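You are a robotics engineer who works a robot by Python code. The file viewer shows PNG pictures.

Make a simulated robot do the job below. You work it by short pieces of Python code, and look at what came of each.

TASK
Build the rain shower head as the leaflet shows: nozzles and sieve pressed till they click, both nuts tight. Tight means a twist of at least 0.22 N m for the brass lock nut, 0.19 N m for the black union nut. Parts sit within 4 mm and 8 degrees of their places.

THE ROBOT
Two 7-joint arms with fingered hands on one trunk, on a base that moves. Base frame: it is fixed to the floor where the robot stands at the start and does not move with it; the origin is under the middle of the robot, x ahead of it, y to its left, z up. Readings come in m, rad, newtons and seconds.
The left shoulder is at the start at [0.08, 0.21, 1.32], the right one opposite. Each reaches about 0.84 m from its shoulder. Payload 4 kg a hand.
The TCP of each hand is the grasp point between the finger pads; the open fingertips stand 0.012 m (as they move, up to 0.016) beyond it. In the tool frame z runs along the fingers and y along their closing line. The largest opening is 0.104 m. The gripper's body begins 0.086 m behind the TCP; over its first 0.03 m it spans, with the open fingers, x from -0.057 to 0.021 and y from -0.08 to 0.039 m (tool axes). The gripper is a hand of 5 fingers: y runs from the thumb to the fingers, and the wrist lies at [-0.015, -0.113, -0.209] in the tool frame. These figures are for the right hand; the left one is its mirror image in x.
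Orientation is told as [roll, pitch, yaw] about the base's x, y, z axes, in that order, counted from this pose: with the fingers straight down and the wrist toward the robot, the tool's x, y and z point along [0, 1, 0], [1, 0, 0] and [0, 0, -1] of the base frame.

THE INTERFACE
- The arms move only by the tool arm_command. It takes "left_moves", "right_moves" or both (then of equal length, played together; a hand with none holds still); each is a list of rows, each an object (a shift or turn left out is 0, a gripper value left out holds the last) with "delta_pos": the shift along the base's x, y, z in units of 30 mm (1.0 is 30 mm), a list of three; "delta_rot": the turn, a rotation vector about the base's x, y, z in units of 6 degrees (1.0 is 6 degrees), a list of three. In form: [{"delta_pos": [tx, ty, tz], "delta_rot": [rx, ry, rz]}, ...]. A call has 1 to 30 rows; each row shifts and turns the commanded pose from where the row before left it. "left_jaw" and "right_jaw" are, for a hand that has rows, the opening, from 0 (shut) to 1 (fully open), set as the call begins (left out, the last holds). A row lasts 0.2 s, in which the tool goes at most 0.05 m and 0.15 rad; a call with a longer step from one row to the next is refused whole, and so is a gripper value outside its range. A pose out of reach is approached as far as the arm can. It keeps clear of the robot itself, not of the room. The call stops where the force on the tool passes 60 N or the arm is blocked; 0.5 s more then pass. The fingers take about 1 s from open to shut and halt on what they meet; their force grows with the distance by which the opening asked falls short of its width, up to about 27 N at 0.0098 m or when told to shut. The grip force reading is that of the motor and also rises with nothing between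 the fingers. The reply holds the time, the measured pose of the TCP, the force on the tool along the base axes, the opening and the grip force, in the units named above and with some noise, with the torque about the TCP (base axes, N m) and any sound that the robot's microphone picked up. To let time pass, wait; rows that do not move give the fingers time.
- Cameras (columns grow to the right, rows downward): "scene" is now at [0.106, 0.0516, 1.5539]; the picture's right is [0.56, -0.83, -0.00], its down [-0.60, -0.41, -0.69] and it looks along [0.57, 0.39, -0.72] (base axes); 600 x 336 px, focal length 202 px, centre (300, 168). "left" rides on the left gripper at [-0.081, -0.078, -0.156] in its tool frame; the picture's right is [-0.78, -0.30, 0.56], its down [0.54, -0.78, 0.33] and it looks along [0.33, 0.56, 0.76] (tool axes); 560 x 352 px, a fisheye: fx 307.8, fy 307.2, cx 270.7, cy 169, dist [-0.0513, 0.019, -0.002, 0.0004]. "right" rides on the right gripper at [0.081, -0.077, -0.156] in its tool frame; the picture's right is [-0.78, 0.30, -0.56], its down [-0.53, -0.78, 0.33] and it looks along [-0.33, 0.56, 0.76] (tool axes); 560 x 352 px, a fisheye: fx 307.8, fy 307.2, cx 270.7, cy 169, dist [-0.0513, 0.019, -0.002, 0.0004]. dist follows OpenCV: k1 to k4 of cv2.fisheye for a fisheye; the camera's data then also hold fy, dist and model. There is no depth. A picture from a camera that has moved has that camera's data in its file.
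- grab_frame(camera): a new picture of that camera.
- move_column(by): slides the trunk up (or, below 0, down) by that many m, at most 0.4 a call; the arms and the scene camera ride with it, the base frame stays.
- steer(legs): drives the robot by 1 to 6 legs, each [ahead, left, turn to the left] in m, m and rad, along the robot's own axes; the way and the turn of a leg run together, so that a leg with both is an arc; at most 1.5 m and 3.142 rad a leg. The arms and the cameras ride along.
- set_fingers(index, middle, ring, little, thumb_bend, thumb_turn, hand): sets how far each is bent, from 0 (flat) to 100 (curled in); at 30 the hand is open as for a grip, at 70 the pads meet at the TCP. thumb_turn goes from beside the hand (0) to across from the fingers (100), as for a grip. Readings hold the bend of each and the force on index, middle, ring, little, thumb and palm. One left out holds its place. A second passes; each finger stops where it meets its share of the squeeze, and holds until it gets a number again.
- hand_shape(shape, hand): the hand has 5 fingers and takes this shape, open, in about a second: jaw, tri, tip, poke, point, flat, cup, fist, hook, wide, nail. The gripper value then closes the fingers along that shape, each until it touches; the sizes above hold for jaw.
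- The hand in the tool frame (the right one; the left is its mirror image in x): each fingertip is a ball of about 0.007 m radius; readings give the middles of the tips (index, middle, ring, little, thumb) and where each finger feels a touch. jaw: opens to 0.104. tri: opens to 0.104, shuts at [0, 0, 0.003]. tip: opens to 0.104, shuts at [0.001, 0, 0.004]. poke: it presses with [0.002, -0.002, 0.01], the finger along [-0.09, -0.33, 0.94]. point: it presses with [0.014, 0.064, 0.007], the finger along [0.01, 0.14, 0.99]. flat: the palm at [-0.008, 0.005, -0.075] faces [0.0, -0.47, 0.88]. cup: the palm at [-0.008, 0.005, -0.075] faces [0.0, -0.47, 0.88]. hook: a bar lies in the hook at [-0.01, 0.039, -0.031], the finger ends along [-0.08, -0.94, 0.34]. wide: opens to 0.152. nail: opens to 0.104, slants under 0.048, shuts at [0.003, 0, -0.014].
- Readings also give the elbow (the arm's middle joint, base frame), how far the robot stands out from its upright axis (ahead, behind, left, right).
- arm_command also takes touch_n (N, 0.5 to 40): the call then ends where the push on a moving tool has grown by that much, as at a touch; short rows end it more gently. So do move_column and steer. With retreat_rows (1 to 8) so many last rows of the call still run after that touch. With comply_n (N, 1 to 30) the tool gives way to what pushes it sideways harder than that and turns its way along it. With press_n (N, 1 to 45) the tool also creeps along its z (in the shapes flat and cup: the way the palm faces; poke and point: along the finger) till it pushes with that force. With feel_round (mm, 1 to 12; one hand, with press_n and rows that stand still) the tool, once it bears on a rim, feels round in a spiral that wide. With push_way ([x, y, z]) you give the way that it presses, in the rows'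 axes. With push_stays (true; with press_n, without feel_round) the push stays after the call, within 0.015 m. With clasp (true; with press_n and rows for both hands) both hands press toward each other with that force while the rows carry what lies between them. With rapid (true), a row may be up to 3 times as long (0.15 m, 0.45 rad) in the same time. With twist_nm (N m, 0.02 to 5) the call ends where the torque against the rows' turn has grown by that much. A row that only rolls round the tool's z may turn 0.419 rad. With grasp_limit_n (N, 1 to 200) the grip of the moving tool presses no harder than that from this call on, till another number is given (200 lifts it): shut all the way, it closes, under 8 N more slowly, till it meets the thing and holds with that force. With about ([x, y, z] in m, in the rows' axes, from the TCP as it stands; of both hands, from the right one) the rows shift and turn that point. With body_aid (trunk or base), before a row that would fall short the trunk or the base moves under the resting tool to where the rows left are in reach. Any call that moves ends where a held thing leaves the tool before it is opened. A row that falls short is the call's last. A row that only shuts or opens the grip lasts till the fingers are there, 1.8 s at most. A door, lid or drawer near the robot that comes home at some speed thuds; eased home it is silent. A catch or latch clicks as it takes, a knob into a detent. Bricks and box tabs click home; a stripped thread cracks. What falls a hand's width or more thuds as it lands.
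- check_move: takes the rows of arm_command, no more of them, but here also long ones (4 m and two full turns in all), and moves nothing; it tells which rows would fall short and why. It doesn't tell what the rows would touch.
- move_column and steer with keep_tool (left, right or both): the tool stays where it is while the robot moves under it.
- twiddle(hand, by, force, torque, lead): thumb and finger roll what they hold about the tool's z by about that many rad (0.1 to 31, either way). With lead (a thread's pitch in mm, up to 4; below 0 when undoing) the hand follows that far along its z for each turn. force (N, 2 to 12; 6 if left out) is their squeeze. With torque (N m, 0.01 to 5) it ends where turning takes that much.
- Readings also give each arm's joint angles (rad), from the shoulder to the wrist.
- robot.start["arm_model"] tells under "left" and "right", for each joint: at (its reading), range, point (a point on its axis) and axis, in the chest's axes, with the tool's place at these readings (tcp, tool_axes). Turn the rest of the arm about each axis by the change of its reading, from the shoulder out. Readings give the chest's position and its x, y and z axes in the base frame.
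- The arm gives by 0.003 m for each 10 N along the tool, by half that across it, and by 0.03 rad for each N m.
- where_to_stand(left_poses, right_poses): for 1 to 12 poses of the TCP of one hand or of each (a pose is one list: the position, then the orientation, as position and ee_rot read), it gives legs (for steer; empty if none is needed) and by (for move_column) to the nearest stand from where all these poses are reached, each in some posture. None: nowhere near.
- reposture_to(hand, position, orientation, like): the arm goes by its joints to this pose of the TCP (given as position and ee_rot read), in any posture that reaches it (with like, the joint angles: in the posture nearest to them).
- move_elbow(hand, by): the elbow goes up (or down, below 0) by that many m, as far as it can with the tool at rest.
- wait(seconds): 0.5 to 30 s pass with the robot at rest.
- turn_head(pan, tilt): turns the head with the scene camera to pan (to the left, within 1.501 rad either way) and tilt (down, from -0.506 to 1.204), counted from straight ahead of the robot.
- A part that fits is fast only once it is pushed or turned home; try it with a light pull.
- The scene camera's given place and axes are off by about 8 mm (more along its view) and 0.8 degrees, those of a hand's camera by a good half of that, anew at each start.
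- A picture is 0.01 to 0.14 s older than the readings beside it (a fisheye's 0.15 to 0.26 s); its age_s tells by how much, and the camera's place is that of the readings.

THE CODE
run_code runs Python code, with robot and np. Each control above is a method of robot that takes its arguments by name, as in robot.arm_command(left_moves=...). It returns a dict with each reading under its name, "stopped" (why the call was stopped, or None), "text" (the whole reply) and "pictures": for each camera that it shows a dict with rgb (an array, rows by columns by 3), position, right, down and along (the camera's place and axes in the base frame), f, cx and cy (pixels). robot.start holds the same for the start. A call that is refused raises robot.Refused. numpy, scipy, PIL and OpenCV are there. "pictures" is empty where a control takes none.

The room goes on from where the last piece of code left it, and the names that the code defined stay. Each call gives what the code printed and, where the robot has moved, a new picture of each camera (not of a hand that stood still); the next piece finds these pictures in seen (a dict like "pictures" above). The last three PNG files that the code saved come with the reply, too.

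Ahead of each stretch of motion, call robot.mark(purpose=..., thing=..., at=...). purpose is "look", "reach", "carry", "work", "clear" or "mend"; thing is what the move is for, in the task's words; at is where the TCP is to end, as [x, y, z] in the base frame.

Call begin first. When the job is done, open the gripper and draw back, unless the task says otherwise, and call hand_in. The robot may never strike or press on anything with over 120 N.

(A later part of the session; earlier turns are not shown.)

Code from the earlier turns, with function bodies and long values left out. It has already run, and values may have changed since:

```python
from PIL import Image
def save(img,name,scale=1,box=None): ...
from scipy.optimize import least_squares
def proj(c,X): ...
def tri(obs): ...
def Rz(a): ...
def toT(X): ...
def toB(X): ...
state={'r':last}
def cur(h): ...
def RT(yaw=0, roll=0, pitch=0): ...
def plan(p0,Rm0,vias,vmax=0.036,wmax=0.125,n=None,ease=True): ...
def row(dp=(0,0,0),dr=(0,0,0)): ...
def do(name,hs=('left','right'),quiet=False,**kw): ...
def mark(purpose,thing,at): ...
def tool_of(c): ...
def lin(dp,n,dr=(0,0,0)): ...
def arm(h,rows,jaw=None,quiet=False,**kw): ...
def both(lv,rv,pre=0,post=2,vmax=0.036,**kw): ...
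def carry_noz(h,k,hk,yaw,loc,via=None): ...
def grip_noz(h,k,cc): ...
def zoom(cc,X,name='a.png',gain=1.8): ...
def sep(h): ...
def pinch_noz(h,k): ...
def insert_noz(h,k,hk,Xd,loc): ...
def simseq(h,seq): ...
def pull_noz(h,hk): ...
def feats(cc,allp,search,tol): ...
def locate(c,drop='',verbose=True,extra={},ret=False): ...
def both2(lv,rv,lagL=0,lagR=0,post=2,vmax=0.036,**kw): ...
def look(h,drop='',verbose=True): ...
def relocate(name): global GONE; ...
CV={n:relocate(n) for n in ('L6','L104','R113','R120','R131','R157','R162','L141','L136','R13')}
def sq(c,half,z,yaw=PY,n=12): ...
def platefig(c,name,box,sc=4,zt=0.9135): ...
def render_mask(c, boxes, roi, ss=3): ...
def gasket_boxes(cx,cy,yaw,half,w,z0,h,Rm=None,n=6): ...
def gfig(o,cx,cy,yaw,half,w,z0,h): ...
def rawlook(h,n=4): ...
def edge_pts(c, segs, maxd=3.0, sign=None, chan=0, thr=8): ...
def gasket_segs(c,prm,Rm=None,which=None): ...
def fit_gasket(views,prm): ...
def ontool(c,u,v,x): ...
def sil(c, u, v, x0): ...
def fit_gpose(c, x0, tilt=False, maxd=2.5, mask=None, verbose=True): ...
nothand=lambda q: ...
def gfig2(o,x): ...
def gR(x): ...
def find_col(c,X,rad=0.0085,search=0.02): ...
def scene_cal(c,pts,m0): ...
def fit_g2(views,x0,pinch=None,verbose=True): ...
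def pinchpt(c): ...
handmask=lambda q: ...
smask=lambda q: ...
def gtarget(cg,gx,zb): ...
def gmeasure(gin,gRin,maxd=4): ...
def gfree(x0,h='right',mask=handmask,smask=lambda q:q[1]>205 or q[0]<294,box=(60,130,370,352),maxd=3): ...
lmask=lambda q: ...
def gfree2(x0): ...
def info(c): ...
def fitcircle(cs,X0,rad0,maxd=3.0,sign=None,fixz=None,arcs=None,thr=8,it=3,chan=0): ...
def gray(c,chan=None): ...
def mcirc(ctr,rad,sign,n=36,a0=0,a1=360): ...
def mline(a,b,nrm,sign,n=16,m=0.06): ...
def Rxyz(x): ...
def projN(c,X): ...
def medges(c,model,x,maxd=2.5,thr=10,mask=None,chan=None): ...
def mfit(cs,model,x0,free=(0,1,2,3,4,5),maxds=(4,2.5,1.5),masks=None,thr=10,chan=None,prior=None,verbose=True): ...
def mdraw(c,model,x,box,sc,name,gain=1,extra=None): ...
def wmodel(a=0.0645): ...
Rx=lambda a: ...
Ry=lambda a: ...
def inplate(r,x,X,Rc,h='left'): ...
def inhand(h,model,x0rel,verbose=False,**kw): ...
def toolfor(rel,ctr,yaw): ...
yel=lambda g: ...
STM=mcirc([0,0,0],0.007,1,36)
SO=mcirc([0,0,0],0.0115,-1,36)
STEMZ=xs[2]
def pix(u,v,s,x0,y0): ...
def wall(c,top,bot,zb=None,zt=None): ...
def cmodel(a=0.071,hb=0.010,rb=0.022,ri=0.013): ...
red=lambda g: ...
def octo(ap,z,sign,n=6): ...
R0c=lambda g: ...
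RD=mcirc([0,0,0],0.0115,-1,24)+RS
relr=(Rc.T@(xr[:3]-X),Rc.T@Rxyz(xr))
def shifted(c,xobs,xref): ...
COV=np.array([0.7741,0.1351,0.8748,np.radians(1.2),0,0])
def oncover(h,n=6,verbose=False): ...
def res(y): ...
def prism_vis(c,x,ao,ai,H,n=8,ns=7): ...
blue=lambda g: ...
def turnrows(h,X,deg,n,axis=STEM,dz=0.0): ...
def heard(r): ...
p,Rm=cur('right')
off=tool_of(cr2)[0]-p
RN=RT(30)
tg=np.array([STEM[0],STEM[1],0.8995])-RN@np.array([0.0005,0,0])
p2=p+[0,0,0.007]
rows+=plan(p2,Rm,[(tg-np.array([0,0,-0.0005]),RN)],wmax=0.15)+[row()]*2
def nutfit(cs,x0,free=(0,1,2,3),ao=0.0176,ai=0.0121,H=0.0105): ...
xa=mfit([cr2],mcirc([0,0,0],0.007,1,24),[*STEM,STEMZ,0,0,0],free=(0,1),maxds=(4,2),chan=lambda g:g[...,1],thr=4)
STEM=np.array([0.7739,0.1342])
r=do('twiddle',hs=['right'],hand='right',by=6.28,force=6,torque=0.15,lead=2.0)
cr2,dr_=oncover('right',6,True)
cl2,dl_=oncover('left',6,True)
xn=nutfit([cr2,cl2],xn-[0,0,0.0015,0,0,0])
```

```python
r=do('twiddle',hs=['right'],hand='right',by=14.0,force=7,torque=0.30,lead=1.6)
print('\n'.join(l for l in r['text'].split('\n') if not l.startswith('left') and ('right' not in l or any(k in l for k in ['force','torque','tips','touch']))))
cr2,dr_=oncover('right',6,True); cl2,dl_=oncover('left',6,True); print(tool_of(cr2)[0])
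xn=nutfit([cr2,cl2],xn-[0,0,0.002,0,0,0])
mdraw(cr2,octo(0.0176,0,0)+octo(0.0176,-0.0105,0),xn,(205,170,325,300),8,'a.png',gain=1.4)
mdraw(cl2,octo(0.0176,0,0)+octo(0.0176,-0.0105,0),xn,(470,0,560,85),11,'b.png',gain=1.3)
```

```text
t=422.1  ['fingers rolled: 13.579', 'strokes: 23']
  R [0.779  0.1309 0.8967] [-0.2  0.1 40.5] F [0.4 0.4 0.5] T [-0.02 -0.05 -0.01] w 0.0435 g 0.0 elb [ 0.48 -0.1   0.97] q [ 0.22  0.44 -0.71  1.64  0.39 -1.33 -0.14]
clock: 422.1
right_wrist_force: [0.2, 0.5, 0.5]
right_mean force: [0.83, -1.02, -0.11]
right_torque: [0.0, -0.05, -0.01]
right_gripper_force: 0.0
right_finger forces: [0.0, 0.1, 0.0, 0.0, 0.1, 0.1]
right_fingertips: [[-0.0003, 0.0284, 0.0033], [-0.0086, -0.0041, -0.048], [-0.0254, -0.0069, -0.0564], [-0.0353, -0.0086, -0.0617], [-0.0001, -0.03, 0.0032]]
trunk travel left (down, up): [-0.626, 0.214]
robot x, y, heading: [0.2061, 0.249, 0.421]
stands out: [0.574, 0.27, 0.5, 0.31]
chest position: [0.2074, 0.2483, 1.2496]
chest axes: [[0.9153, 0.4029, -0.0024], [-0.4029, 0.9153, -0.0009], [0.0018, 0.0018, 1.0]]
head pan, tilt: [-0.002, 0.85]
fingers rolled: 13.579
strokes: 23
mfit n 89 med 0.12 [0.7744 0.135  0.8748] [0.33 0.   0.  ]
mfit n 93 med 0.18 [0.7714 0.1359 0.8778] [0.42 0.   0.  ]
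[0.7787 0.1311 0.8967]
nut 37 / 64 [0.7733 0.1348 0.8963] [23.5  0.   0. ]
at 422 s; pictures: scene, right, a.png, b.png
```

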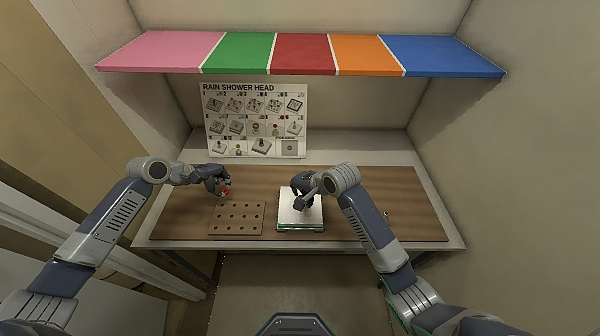

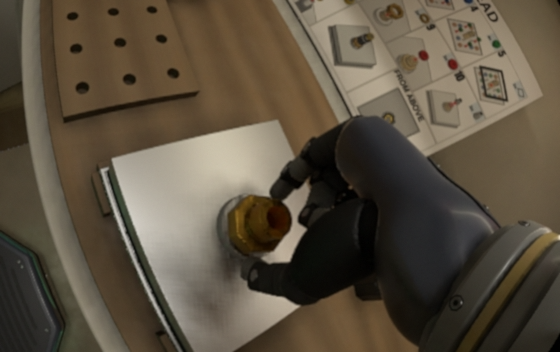

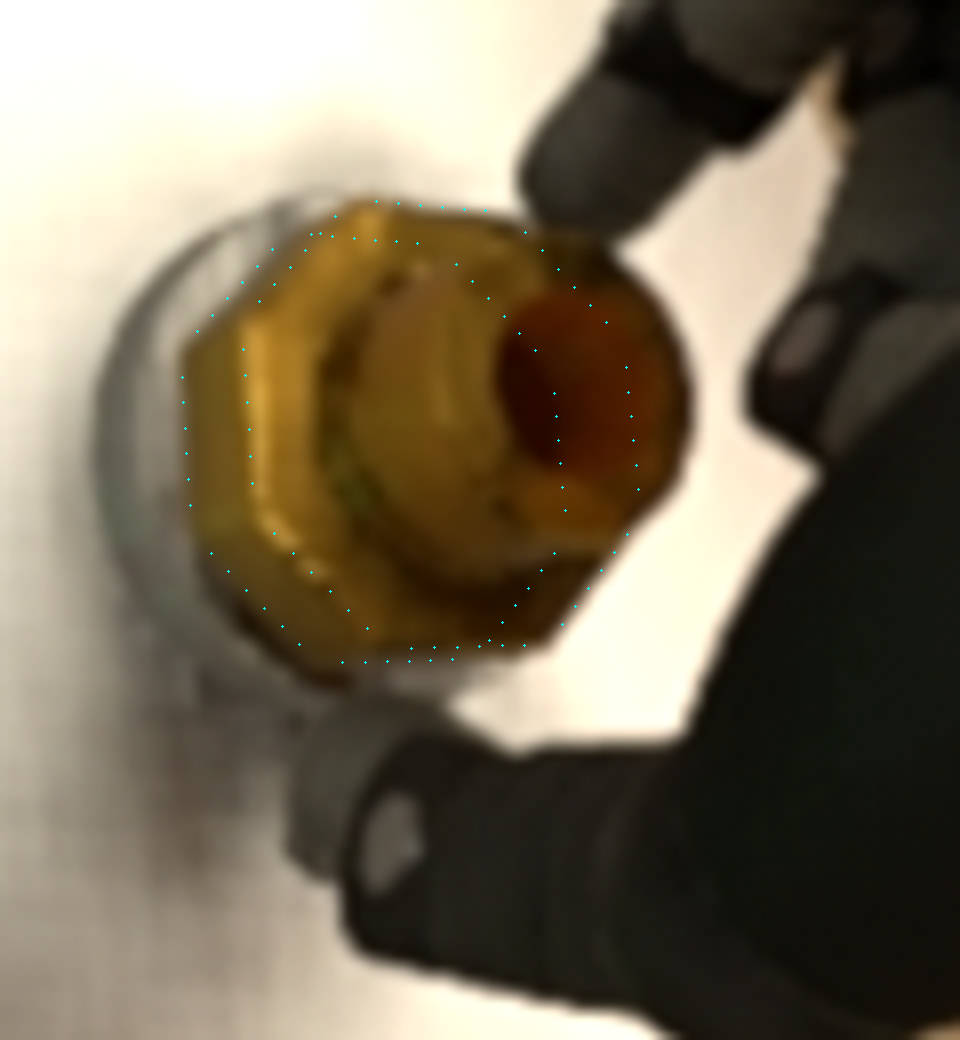

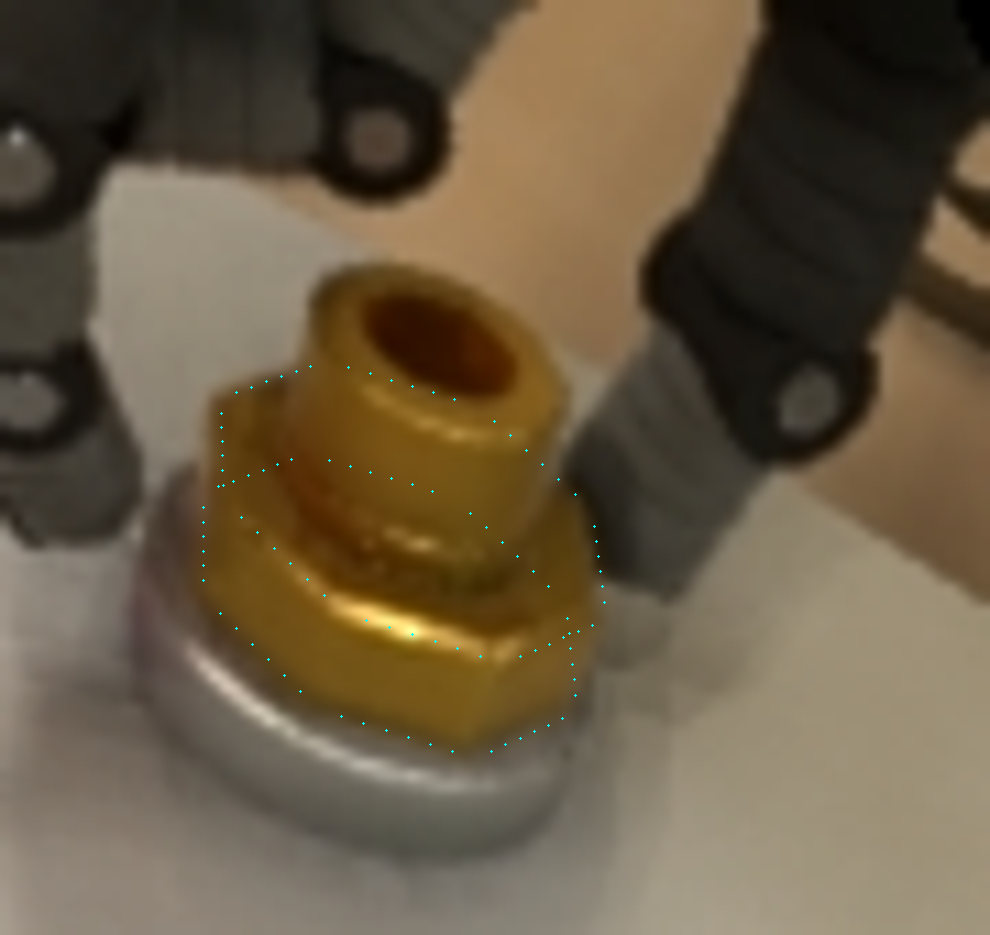

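```python
print(r['stopped']); print([l for l in r['text'].split('\n') if not (l.startswith('left_') or l.startswith('right_'))])
print({k:v for k,v in r.items() if not (k.startswith('left_') or k.startswith('right_')) and k not in('text','pictures')})
print(r['left_finger forces'],r['left_grip_width'])
save(cl2['rgb'],'a.png',2); save(cr2['rgb'],'b.png',2)
```

```text
None
['clock: 422.1', 'trunk travel left (down, up): [-0.626, 0.214]', 'robot x, y, heading: [0.2061, 0.249, 0.421]', 'stands out: [0.574, 0.27, 0.5, 0.31]', 'chest position: [0.2074, 0.2483, 1.2496]', 'chest axes: [[0.9153, 0.4029, -0.0024], [-0.4029, 0.9153, -0.0009], [0.0018, 0.0018, 1.0]]', 'head pan, tilt: [-0.002, 0.85]', 'fingers rolled: 13.579', 'strokes: 23']
{'stopped': None, 'clock': 422.1, 'trunk travel left (down, up)': [-0.626, 0.214], 'robot x, y, heading': [0.2061, 0.249, 0.421], 'stands out': [0.574, 0.27, 0.5, 0.31], 'chest position': [0.2074, 0.2483, 1.2496], 'chest axes': [[0.9153, 0.4029, -0.0024], [-0.4029, 0.9153, -0.0009], [0.0018, 0.0018, 1.0]], 'head pan, tilt': [-0.002, 0.85], 'fingers rolled': 13.579, 'strokes': 23}
[5.7, 0.1, 0.0, 0.0, 5.7, 0.0] 0.0175
at 422 s; pictures: a.png, b.png
```

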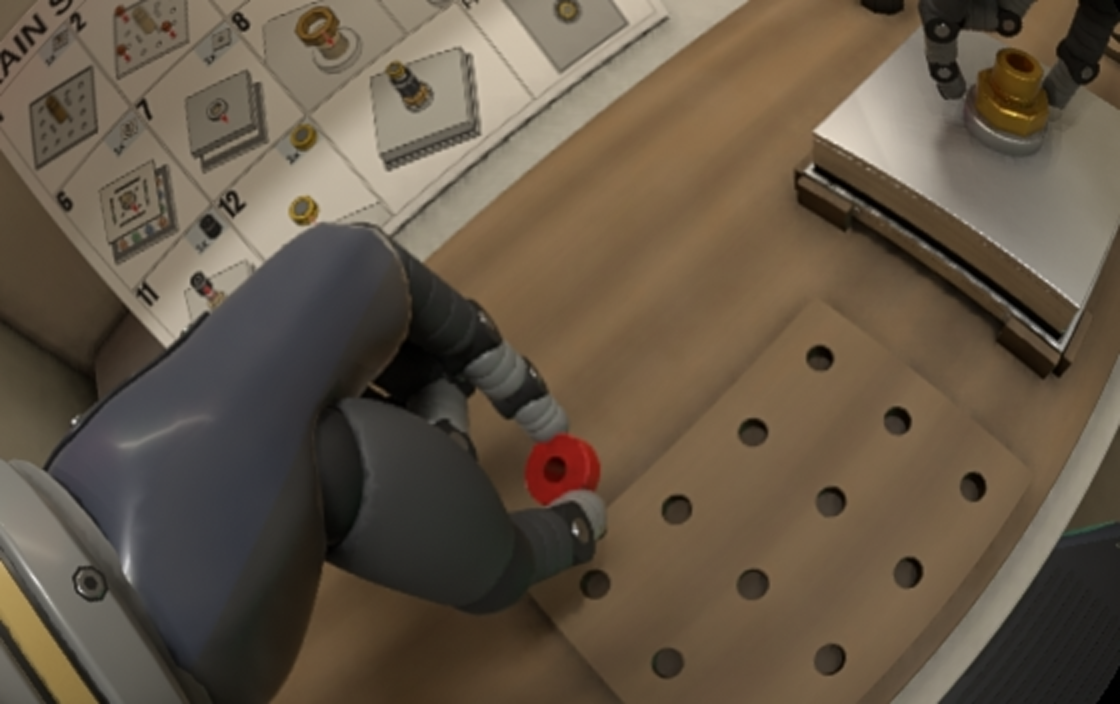

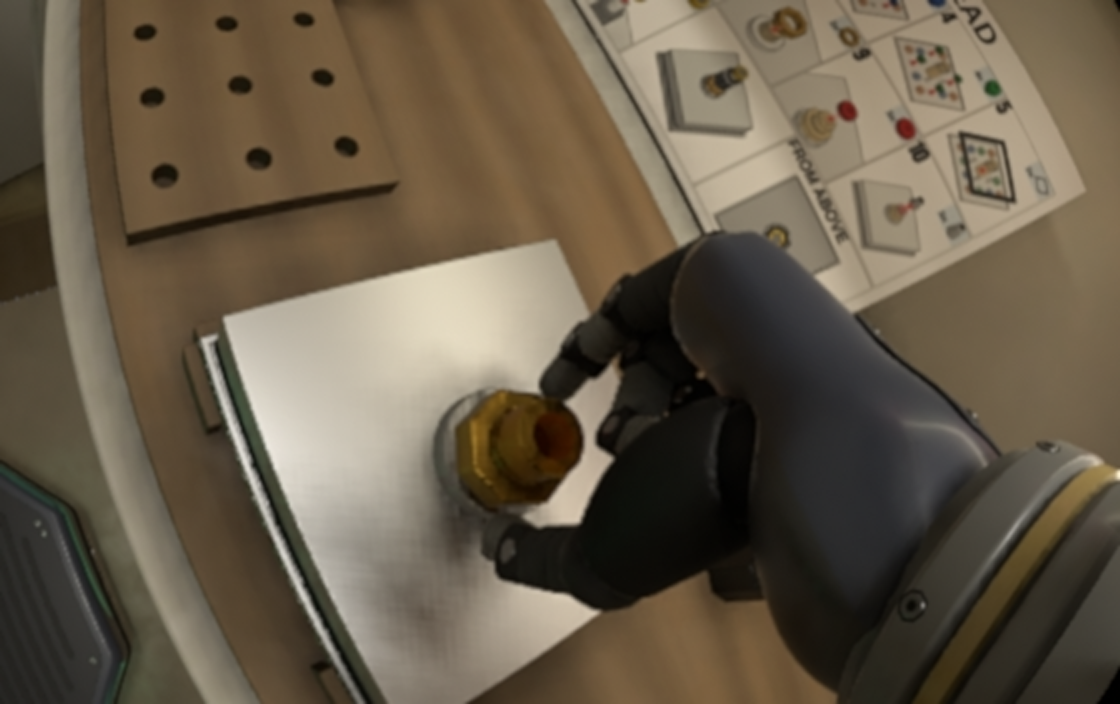

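```python
COV[3]=np.radians(0.38)
cr2,dr_=oncover('right',6,True); cl2,dl_=oncover('left',6,True)
xn=nutfit([cr2,cl2],xn)
p,Rm=cur('right'); off=tool_of(cr2)[0]-p
yawn=(np.degrees(xn[3])-0)%45
print(yawn,off)
RN=RT(yawn+2)
tg=np.array([xn[0],xn[1],0.8955])-RN@np.array([0.0,0,0])
r=arm('right',plan(p,Rm,[(tg-off*[1,1,0],RN)])+[row()]*3)
cr2,dr_=oncover('right',6,True); X,Rc=tool_of(cr2); inplate(r,xn,X,Rc,'right'); print(r['right_finger forces'])
```

```text
mfit n 88 med 0.12 [0.7744 0.135  0.8748] [0.33 0.   0.  ]
mfit n 90 med 0.17 [0.7714 0.136  0.8779] [0.4 0.  0. ]
nut 35 / 62 [0.7733 0.1348 0.8966] [22.8  0.   0. ]
22.777186318591788 [-0.0003  0.0001 -0.    ]
t=423.9  
  R [0.7742 0.1345 0.8943] [-0.1 -0.2 25. ] F [ 0.1 -0.2 -1.1] T [-0.02 -0.02  0.03] w 0.0435 g 0.1 elb [ 0.46 -0.09  0.97] q [ 0.14  0.39 -0.7   1.69  0.14 -1.34  0.19]
mfit n 83 med 0.13 [0.7748 0.1352 0.8736] [0.54 0.   0.  ]
 tips [array([28.5,  0.2, -4.2]), array([-3.9, -9.1, 47. ]), array([-29.9,  -1.7,  -4.4])]  touch []
[0.0, 0.1, 0.0, 0.1, 0.0, 0.0]
at 424 s; pictures: scene, right
```

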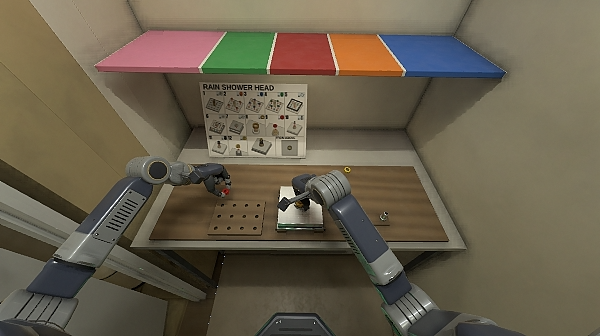

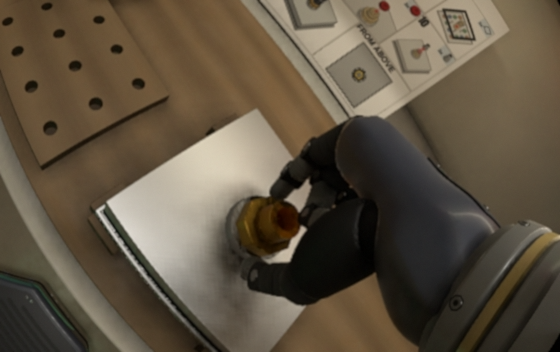

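```python
r=arm('right',[row()]*6,jaw=0.0,grasp_limit_n=200)
print(r['right_finger forces'],r['right_torque'],r['right_mean force'])
cr2,dr_=oncover('right',6); X,Rc=tool_of(cr2); inplate(r,xn,X,Rc,'right')
T0=r['right_torque'][2]
r=arm('right',turnrows('right',X,-20,12,axis=xn[:2])+[row()]*2,twist_nm=0.30)
print(r['right_finger forces'],r['right_torque'],r.get('right_mean force'),heard(r))
cr2,dr_=oncover('right',6,True); cl2,dl_=oncover('left',6,True); X,Rc=tool_of(cr2)
xn2=nutfit([cr2,cl2],xn); inplate(r,xn2,X,Rc,'right')
mdraw(cr2,octo(0.0176,0,0)+octo(0.0176,-0.0105,0),xn2,(205,170,325,300),8,'a.png',gain=1.4)
mdraw(cl2,octo(0.0176,0,0)+octo(0.0176,-0.0105,0),xn2,(470,0,560,85),11,'b.png',gain=1.3)
```

```text
t=426.0  
  R [0.7741 0.1343 0.8948] [ 0.  -0.3 24.9] F [0.4 0.  1.3] T [ 0.04 -0.11 -0.03] w 0.0309 g 15.8 elb [ 0.46 -0.09  0.97] q [ 0.14  0.39 -0.7   1.7   0.14 -1.34  0.19]
[16.0, 0.0, 0.0, 0.1, 13.1, 0.0] [0.08, -0.08, -0.03] [-0.14, -0.28, 0.89]
 tips [array([22.1,  0.1, -4.3]), array([-4.3, -8.9, 53.5]), array([-22.4,  -1. ,  -4.5])]  touch [array([18.6,  0.3, -5.5]), None, None, None, array([-17.7,  -1.5,  -3.9])]
t=428.9 STOP: stopped in row 8 (right hand): the torque grew by the amount asked; the commanded pose is now the measured one 
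  R [0.7737 0.1332 0.8968] [ 0.1 -0.6 13.4] F [-0.  -0.5  0.3] T [ 0.1  -0.09  0.32] w 0.0264 g 26.8 elb [ 0.46 -0.09  0.97] q [ 0.07  0.38 -0.7   1.7  -0.02 -1.39  0.44]
[29.8, 0.1, 0.1, 0.1, 26.0, 0.0] [0.13, -0.04, 0.32] None []
mfit n 79 med 0.23 [0.7745 0.1348 0.8762] [0.58 0.   0.  ]
mfit n 92 med 0.11 [0.7711 0.1359 0.8782] [0.16 0.   0.  ]
nut 25 / 57 [0.772  0.1365 0.8952] [45.  0.  0.]
 tips [array([ 17.8, -13.4,  -3. ]), array([-7.6, -9. , 59.3]), array([-21.8,   6.3,  -3.6])]  touch [array([ 15.1, -12.3,  -3.7]), None, None, None, array([-18.4,   4.1,  -2.5])]
at 429 s; pictures: scene, right, a.png, b.png
```

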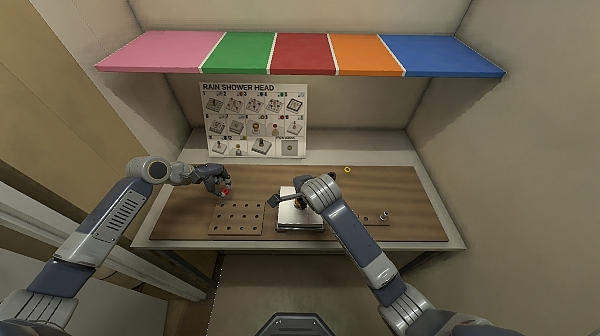

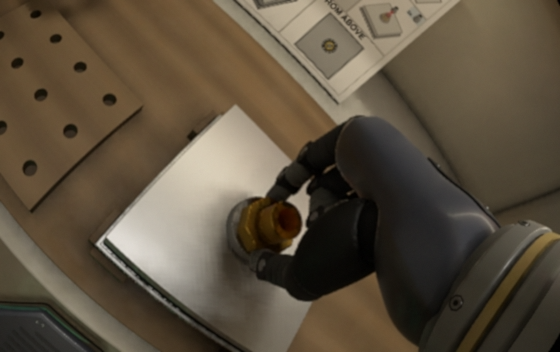

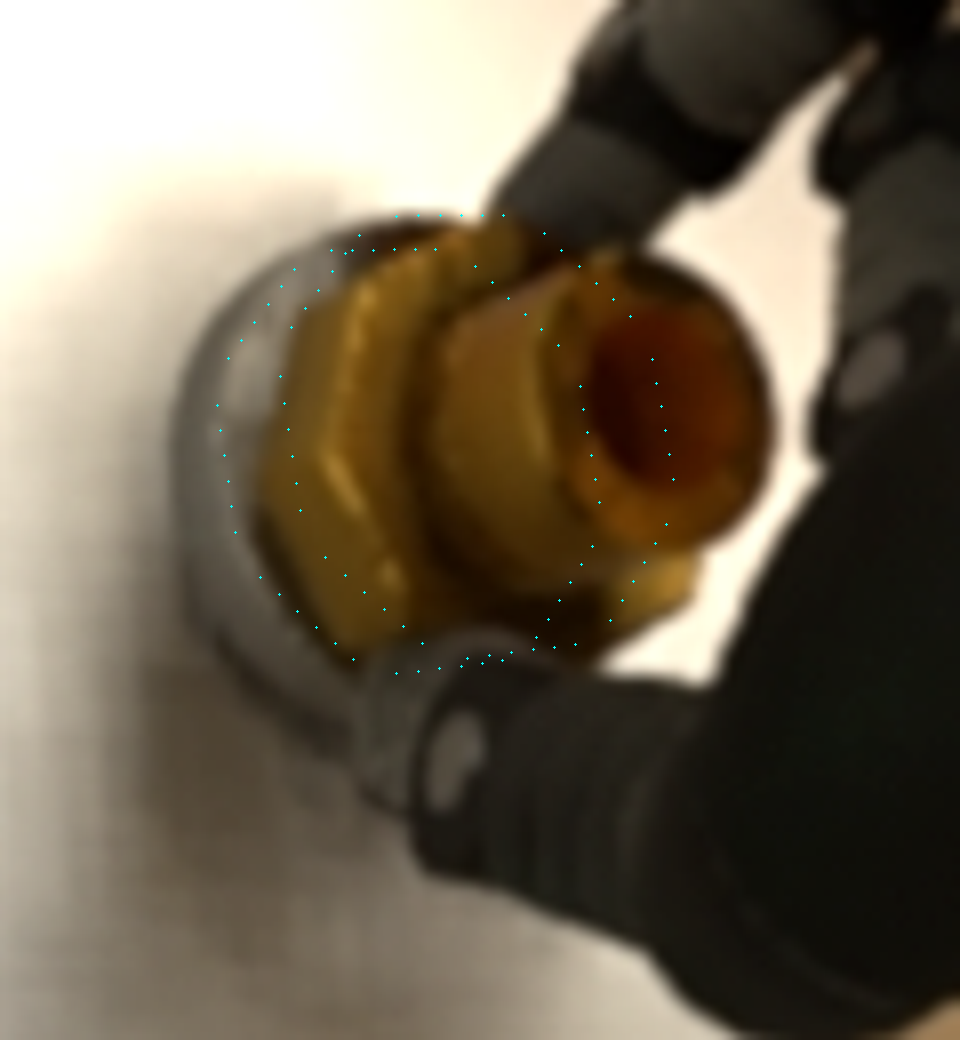

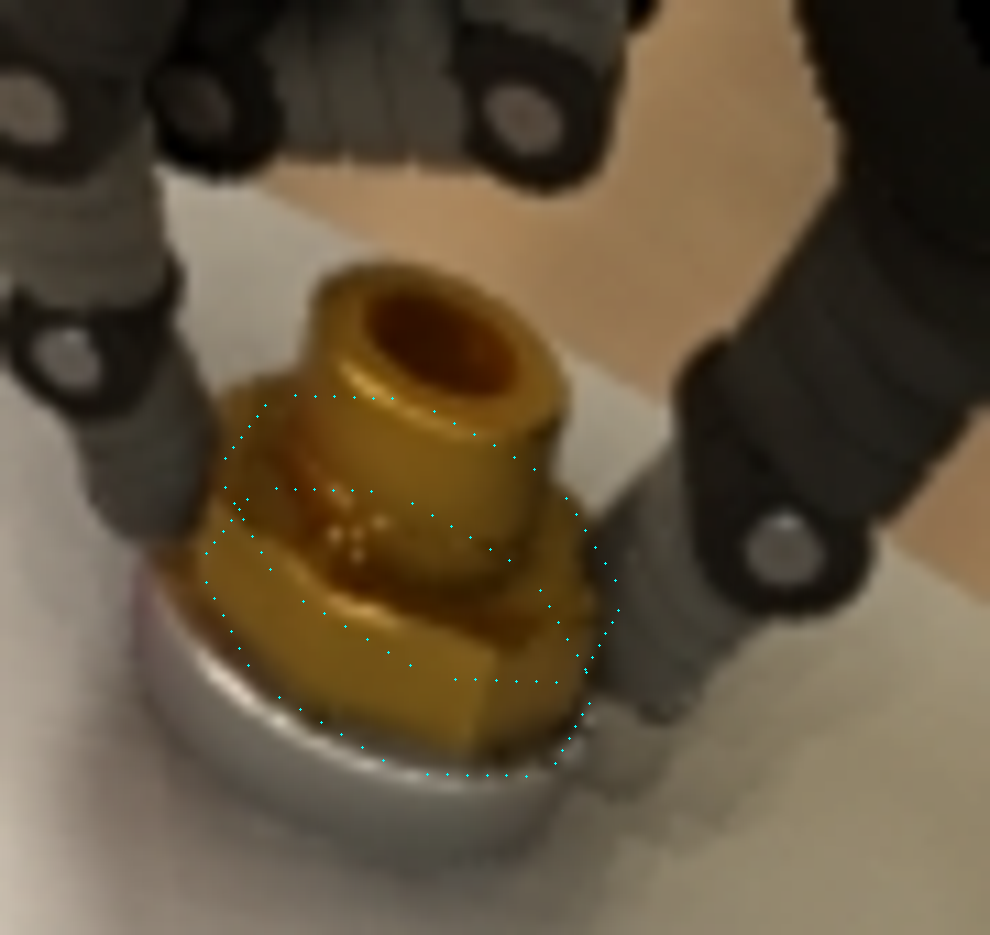

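```python
def crops(X,cs,half=28,sc=8,gain=1.3):
    ims=[]
    for c in cs:
        q=np.ravel(proj(c,toB(np.array(X)))).astype(int)
        im=Image.fromarray(np.clip(c['rgb']*gain,0,255).astype(np.uint8)).crop((q[0]-half,q[1]-half,q[0]+half,q[1]+half)).resize((2*half*sc,2*half*sc),Image.BICUBIC)
        ims.append(np.array(im)); print(q-half,info(c))
    return np.hstack(ims)
cj=[CV['Rn'],CV['Lover2'],CV['R157']]
save(crops([0.735,-0.140,0.862],cj,36,7),'a.png')
save(crops([0.899,0.017,0.855],[CV['Lover'],CV['Lover2'],CV['Lfall']],28,9,2.2),'b.png')
save(crops([0.952,-0.053,0.838],[CV['Lover'],CV['Lover2'],CV['R157']],16,14),'c.png')
```

```text
[-2 86] [ 0.669 -0.203  1.026]
[488  84] [0.697 0.125 1.09 ]
[387 192] [0.737 0.196 1.034]
[328  68] [0.702 0.117 1.085]
[293  66] [0.697 0.125 1.09 ]
[426  -6] [0.7   0.16  1.096]
[369  45] [0.702 0.117 1.085]
[327  40] [0.697 0.125 1.09 ]
[304  47] [0.737 0.196 1.034]
at 429 s; pictures: a.png, b.png, c.png
```

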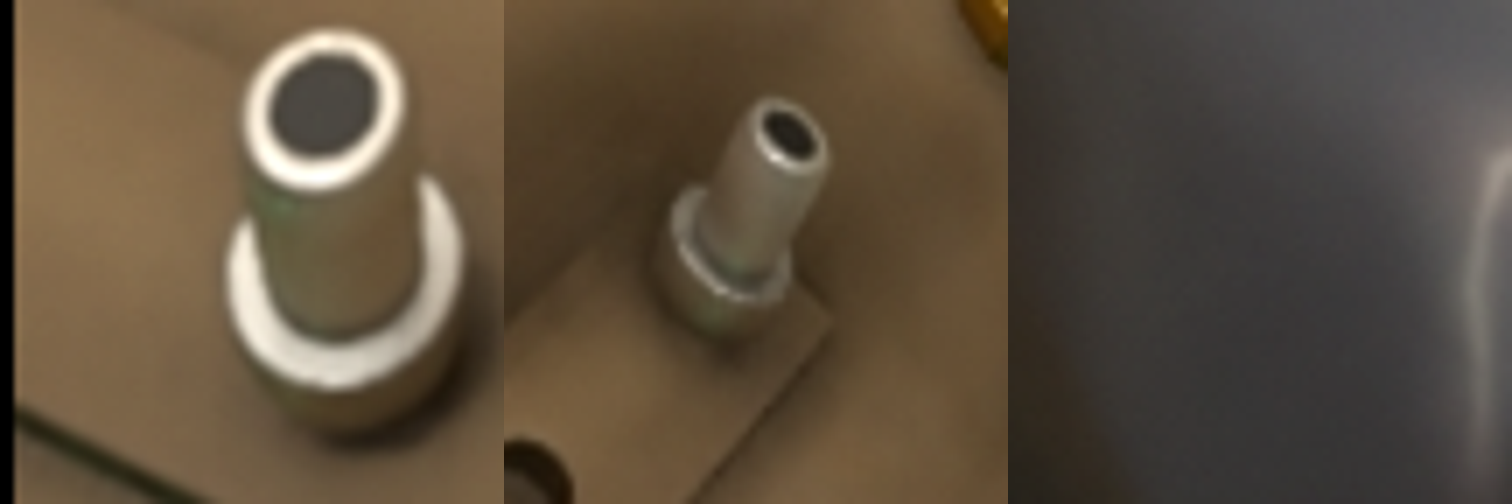

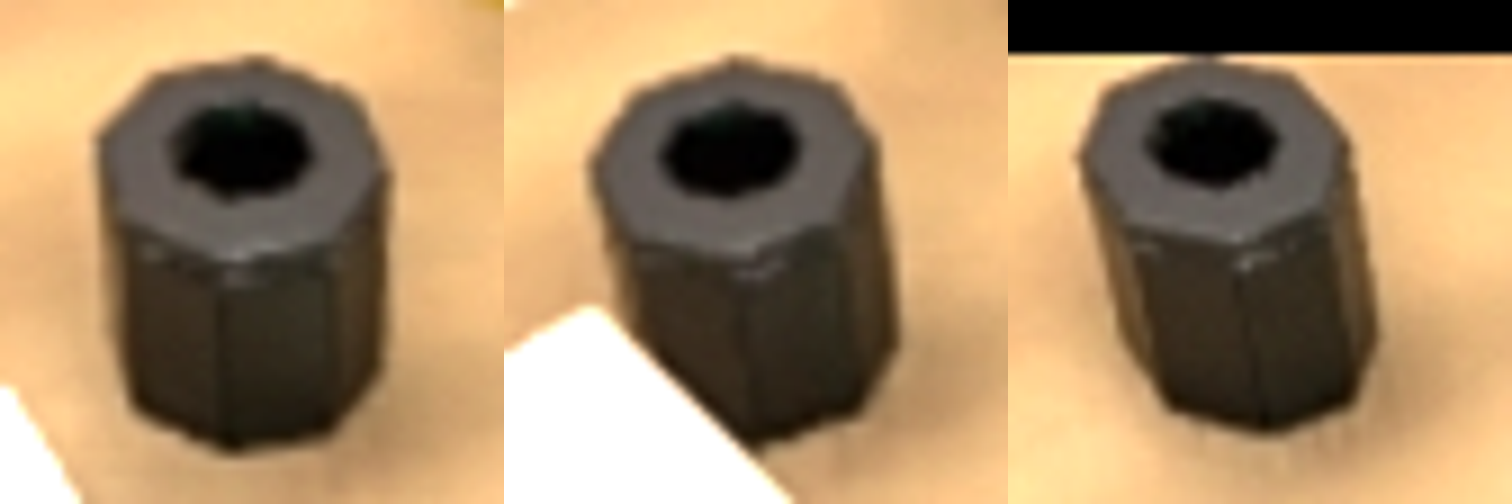

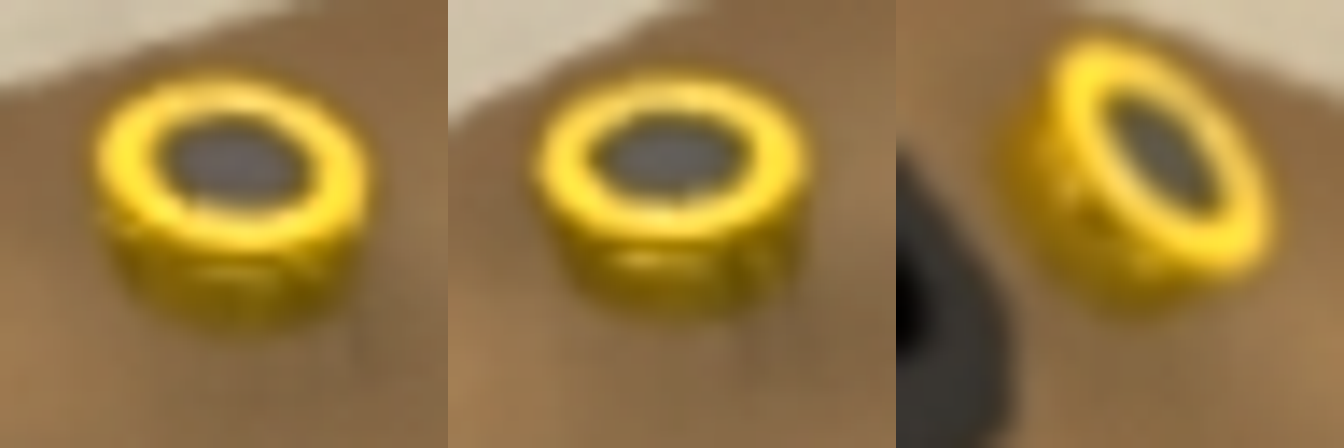

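```python
BJ=toT(tri([(CV['Rn'],*pix(324,104,7,-2,86)),(CV['Lover2'],*pix(790-504,135,7,488,84))])[0]) if isinstance(tri([(CV['Rn'],*pix(324,104,7,-2,86)),(CV['Lover2'],*pix(790-504,135,7,488,84))]),tuple) else toT(tri([(CV['Rn'],*pix(324,104,7,-2,86)),(CV['Lover2'],*pix(790-504,135,7,488,84))]))
print('BJ',BJ)
xj=mfit([CV['Rn'],CV['Lover2']],mcirc([0,0,0],0.005,1,24),[*BJ,0,0,0],free=(0,1,2),maxds=(2,1.5))
print(fitcircle([CV['Rn']],xj[:3],0.005,sign=1,maxd=2,fixz=xj[2]),fitcircle([CV['Rn']],xj[:3],0.0075,sign=-1,maxd=2,fixz=xj[2]))
c=CV['Rn']; cp=toT(np.array(c['position'])); d=cp[:2]-xj[:2]; d/=np.linalg.norm(d)
def zat(c,px_,rad,ctr):
    cp=toT(np.array(c['position'])); d=cp[:2]-ctr[:2]; d/=np.linalg.norm(d)
    s=least_squares(lambda z: np.ravel(proj(c,toB(np.array([*(ctr[:2]+rad*d),z[0]]))))-np.array(px_),[ctr[2]-0.02]); return round(s.x[0],4),np.round(s.fun,1)
print('neck foot',zat(c,pix(338,340,7,-2,86),0.0075,xj),'flange top',zat(c,pix(340,390,7,-2,86),0.0112,xj),'flange bottom',zat(c,pix(345,437,7,-2,86),0.0112,xj))
mdraw(c,mcirc([0,0,0],0.0075,0)+mcirc([0,0,-0.028],0.0112,0)+mcirc([0,0,-0.042],0.0112,0),xj,(-2+2,86,70,158),10,'a.png',gain=1.3)
```

```text
BJ [ 0.7408 -0.1451  0.8809]
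mfit n 48 med 0.25 [ 0.7408 -0.1452  0.8807] [0. 0. 0.]
(array([ 0.7406, -0.1451,  0.8807,  0.0047]), 72, np.float64(0.04201223072608074)) (array([ 0.7403, -0.1451,  0.8807,  0.0067]), 72, np.float64(0.1827698403036281))
neck foot (np.float64(0.856), array([ 2.8, -0.5])) flange top (np.float64(0.8541), array([ 3.7, -0.6])) flange bottom (np.float64(0.8446), array([ 4.1, -0.8]))
at 429 s; pictures: a.png
```

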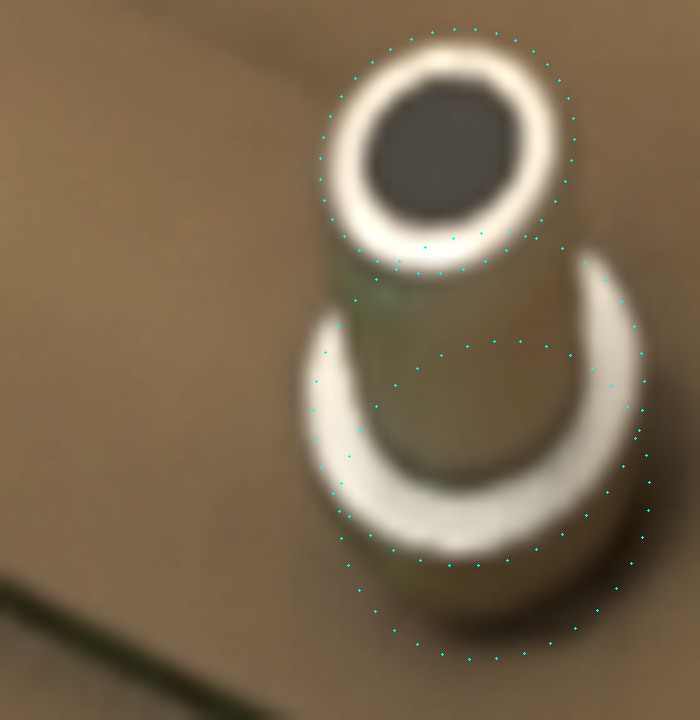

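```python
BJ=np.array([0.7406,-0.1451,0.8807]); STEM=np.array([0.7736,0.1345])
mark('clear','brass lock nut',np.array([0.772,0.10,0.915]))
r=arm('right',[row(),row((0,0,0.001))],jaw=0.45)
print(r['right_finger forces'],r['right_torque'])
mark('carry','red restrictor',np.array([STEM[0],STEM[1],0.922]))
pr,Rr=cur('right'); pl,Rl=cur('left')
rv=[(pr+[0,-0.008,0.012],Rr),(np.array([0.768,0.07,0.925]),RT(15)),(np.array([0.745,-0.12,0.918]),RT(15)),(np.array([BJ[0],BJ[1],0.898]),RT(15))]
RL=RT(-20)
tg=np.array([*STEM,0.934])-RL@relr[0]-[0.0015,0,0]
lv=[(np.array([0.79,0.26,0.94]),Rz(np.radians(-20))@Rx(-7)@RT(0)),(tg+[0,0.02,0.006],RL),(tg,RL)]
r=both2(lv,rv,lagL=5,post=3,right_jaw=0.28)
cl2,dl_=oncover('left',6,True); cr=rawlook('right')
print(r['left_finger forces'])
save(cl2['rgb'],'a.png',6,(220,150,380,300)); save(cr['rgb'],'b.png',2)
```

```text
t=430.6  
  R [0.7738 0.1344 0.8972] [ 0.1 -0.5 13.1] F [ 0.  -0.4 -0.1] T [-0.03  0.03  0.  ] w 0.0477 g 0.0 elb [ 0.46 -0.09  0.97] q [ 0.06  0.38 -0.7   1.7  -0.02 -1.4   0.45]
[0.0, 0.0, 0.0, 0.0, 0.0, 0.0] [-0.04, 0.02, 0.0]
WARN q2 low 0.19386309991627962
t=434.9  
  L [0.7766 0.1326 0.9356] [  0.1   0.1 -20.1] F [0.6 0.5 0.1] T [ 0.01 -0.01  0.02] w 0.0163 g 6.0 elb [0.58 0.46 1.07] q [ 0.39  0.94 -1.4   1.71  0.47 -1.35  0.85]
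  R [ 0.7426 -0.1446  0.8974] [ 0.2 -0.1 14.8] F [0.3 0.1 0.8] T [-0.    0.02 -0.02] w 0.0305 g 0.0 elb [ 0.39 -0.1   0.95] q [ 0.71  0.2  -0.31  1.86  0.44 -1.51 -0.55]
mfit n 104 med 0.23 [0.7725 0.1325 0.8763] [0.25 0.   0.  ]
[5.2, 0.1, 0.0, 0.0, 5.3, 0.0]
at 435 s; pictures: scene, right, left, a.png, b.png
```

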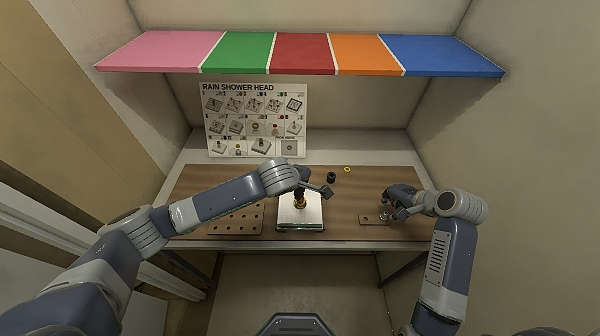

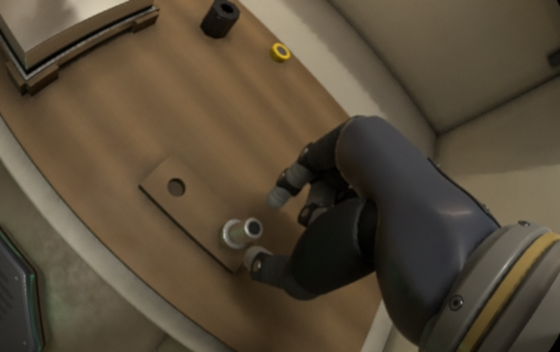

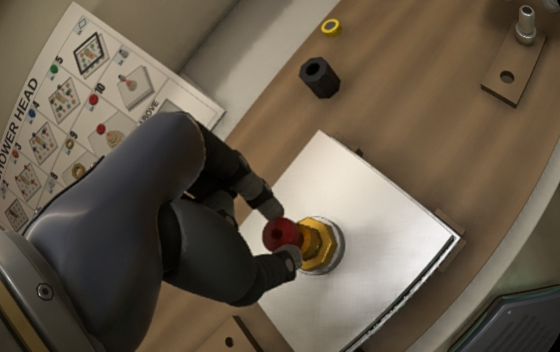

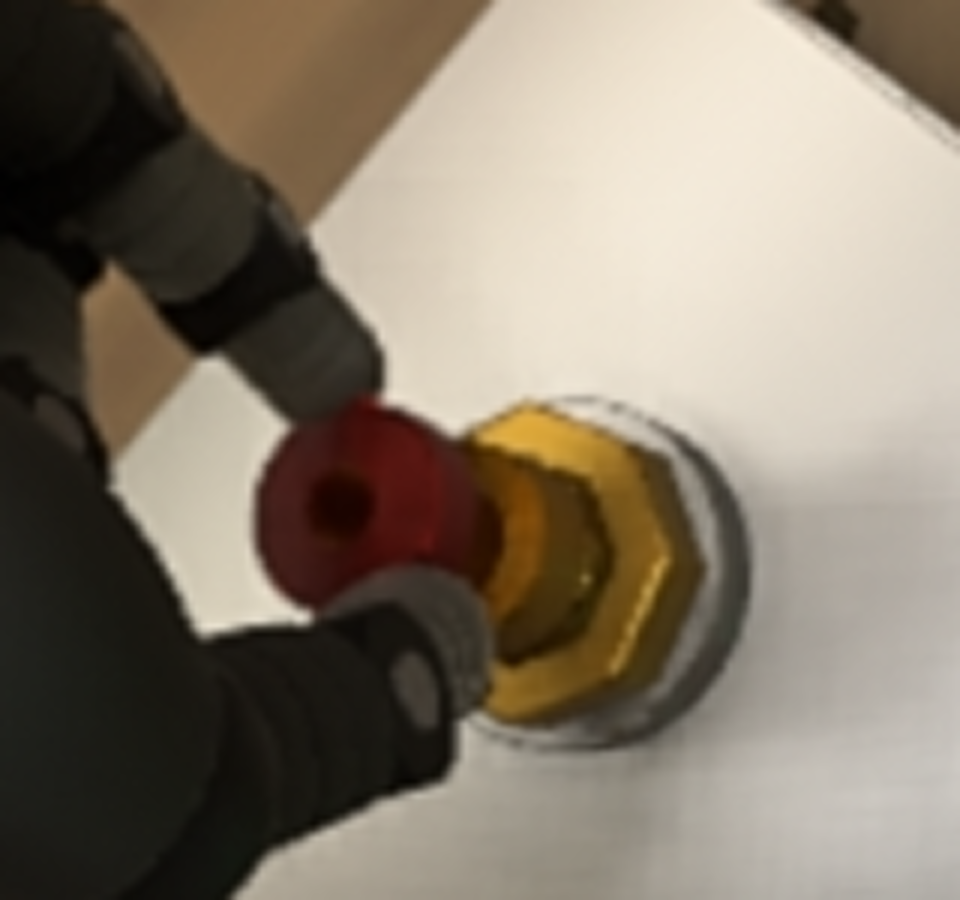

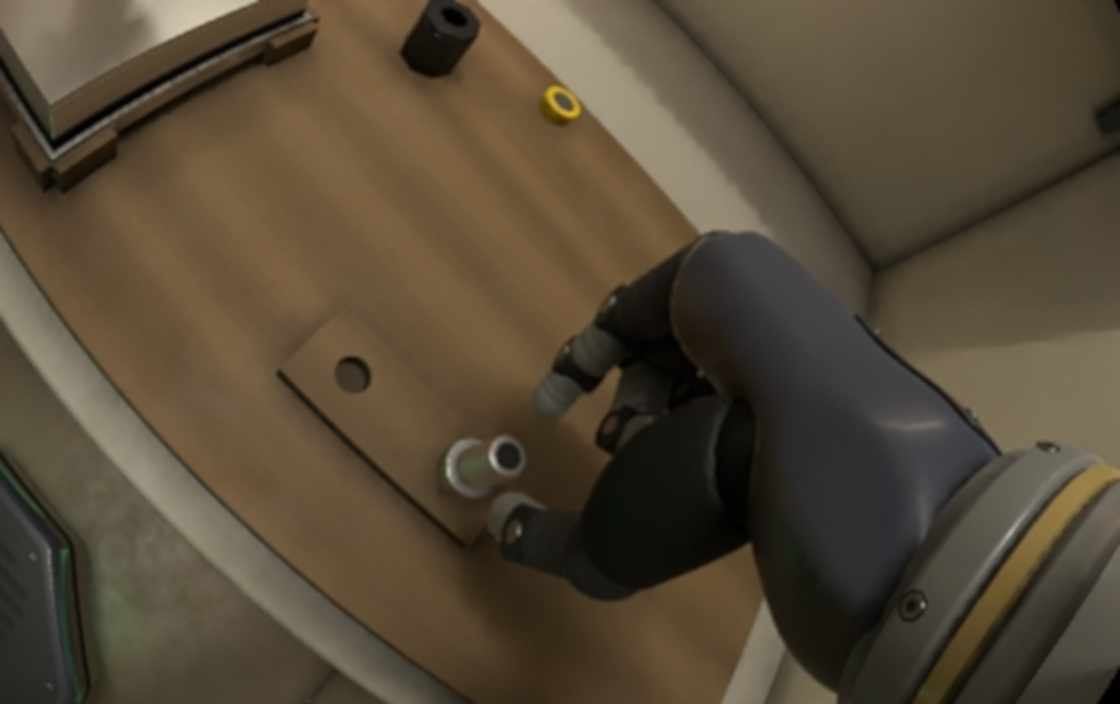

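```python
cl2,dl_=oncover('left',10,True); CV['Lres']=cl2; CV['Rj']=cr
X,Rc=tool_of(cl2); print(X,dl_)
xn=nutfit([cl2],np.array([*STEM,0.896,np.radians(22),0,0]),free=(0,1,3))
RO=mcirc([0,0,0],0.0115,0,24,10,130); RI=mcirc([0,0,0],0.004,1,24)
x0=np.array([*(X+Rc@relr[0]),0,0,0]); print(x0[:3])
xr=mfit([cl2],RI,x0,free=(0,1),maxds=(3,1.5),chan=R0c,thr=4)
xr2=mfit([cl2],RI+RO,xr,free=(0,1,2),maxds=(2,1.5),thr=3)
xa=mfit([cl2],mcirc([0,0,0],0.007,1,12,200,280)+mcirc([0,0,0],0.0113,-1,16,185,275),[*STEM,STEMZ,0,0,0],free=(0,1),maxds=(2.5,1.5),chan=R0c,thr=4)
mdraw(cl2,RD+mcirc([0,0,-0.007],0.0115,0,24)+mcirc([0,0,-0.014],0.0062,0,24),xr,(250,200,350,285),11,'a.png',gain=1.7,extra=[(STM+SO,np.array([*STEM,STEMZ,0,0,0]),(255,255,0)),(octo(0.0176,0,0),xn,(0,255,0))])
```

```text
mfit n 107 med 0.24 [0.7725 0.1325 0.8764] [0.25 0.   0.  ]
[0.7782 0.1353 0.934 ] [ 0.0016  0.0026 -0.0016]
nut 21 / 37 [0.7733 0.1359 0.896 ] [20.7  0.   0. ]
[0.7744 0.1364 0.9325]
mfit n 24 med 0.42 [0.775  0.1361 0.9325] [0. 0. 0.]
mfit n 47 med 0.17 [0.7806 0.1395 0.9228] [0. 0. 0.]
mfit n 28 med 0.29 [0.7734 0.1358 0.9131] [0. 0. 0.]
at 435 s; pictures: a.png
```

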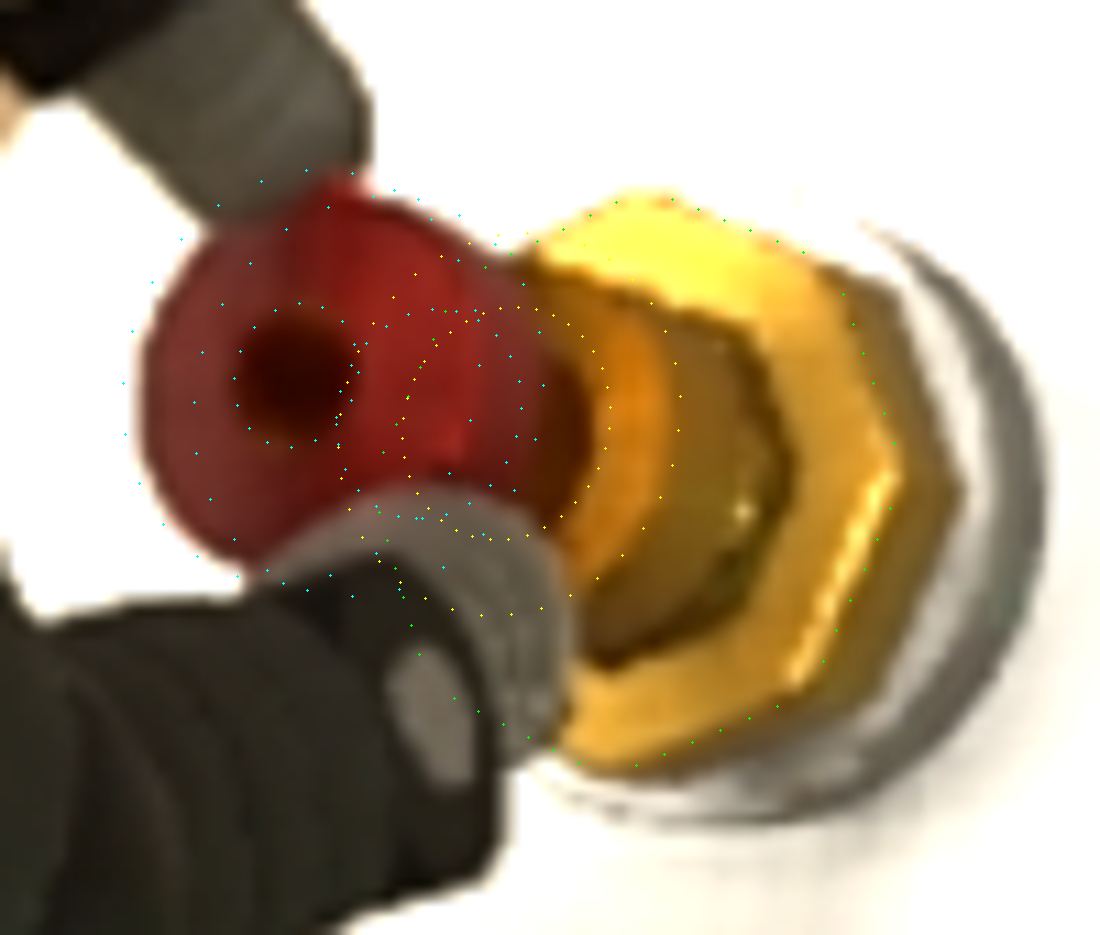

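```python
r=arm('left',[row((-0.0008,0,-0.001)),row((0,0,-0.001))]+lin((0,0,-0.014),8)+[row()]*2,touch_n=1.8)
cl2,dl_=oncover('left',8,True); X,Rc=tool_of(cl2); print(X,r['left_finger forces'])
x0=np.array([*(X+Rc@np.array([-0.0008,-0.0038,0.0005])),0,0,0]); print(x0[:3])
xr=mfit([cl2],RI,x0,free=(0,1),maxds=(3,1.5),chan=R0c,thr=4)
mdraw(cl2,RD+mcirc([0,0,-0.007],0.0115,0,24),xr,(250,200,350,285),11,'a.png',gain=1.7,extra=[(SO,np.array([0.7734,0.1355,STEMZ,0,0,0]),(255,255,0))])
```

```text
t=437.5 STOP: stopped in row 11 (left hand): the force on the tool changed by as much as was asked; the commanded pose now lies on the row's line, as far along as the tool got 
  L [0.777  0.1312 0.9237] [  0.1   0.1 -20.1] F [ 0.1 -0.2 -0.2] T [-0.01  0.02  0.  ] w 0.0175 g 6.2 elb [0.58 0.46 1.06] q [ 0.39  0.92 -1.42  1.69  0.44 -1.33  0.85]
mfit n 99 med 0.29 [0.7734 0.1321 0.8774] [0.26 0.   0.  ]
[0.7777 0.1342 0.9211] [5.8, 0.0, 0.0, 0.0, 5.9, 0.0]
[0.7739 0.1348 0.9206]
mfit n 20 med 0.24 [0.7736 0.1358 0.9206] [0. 0. 0.]
at 437 s; pictures: scene, left, a.png
```

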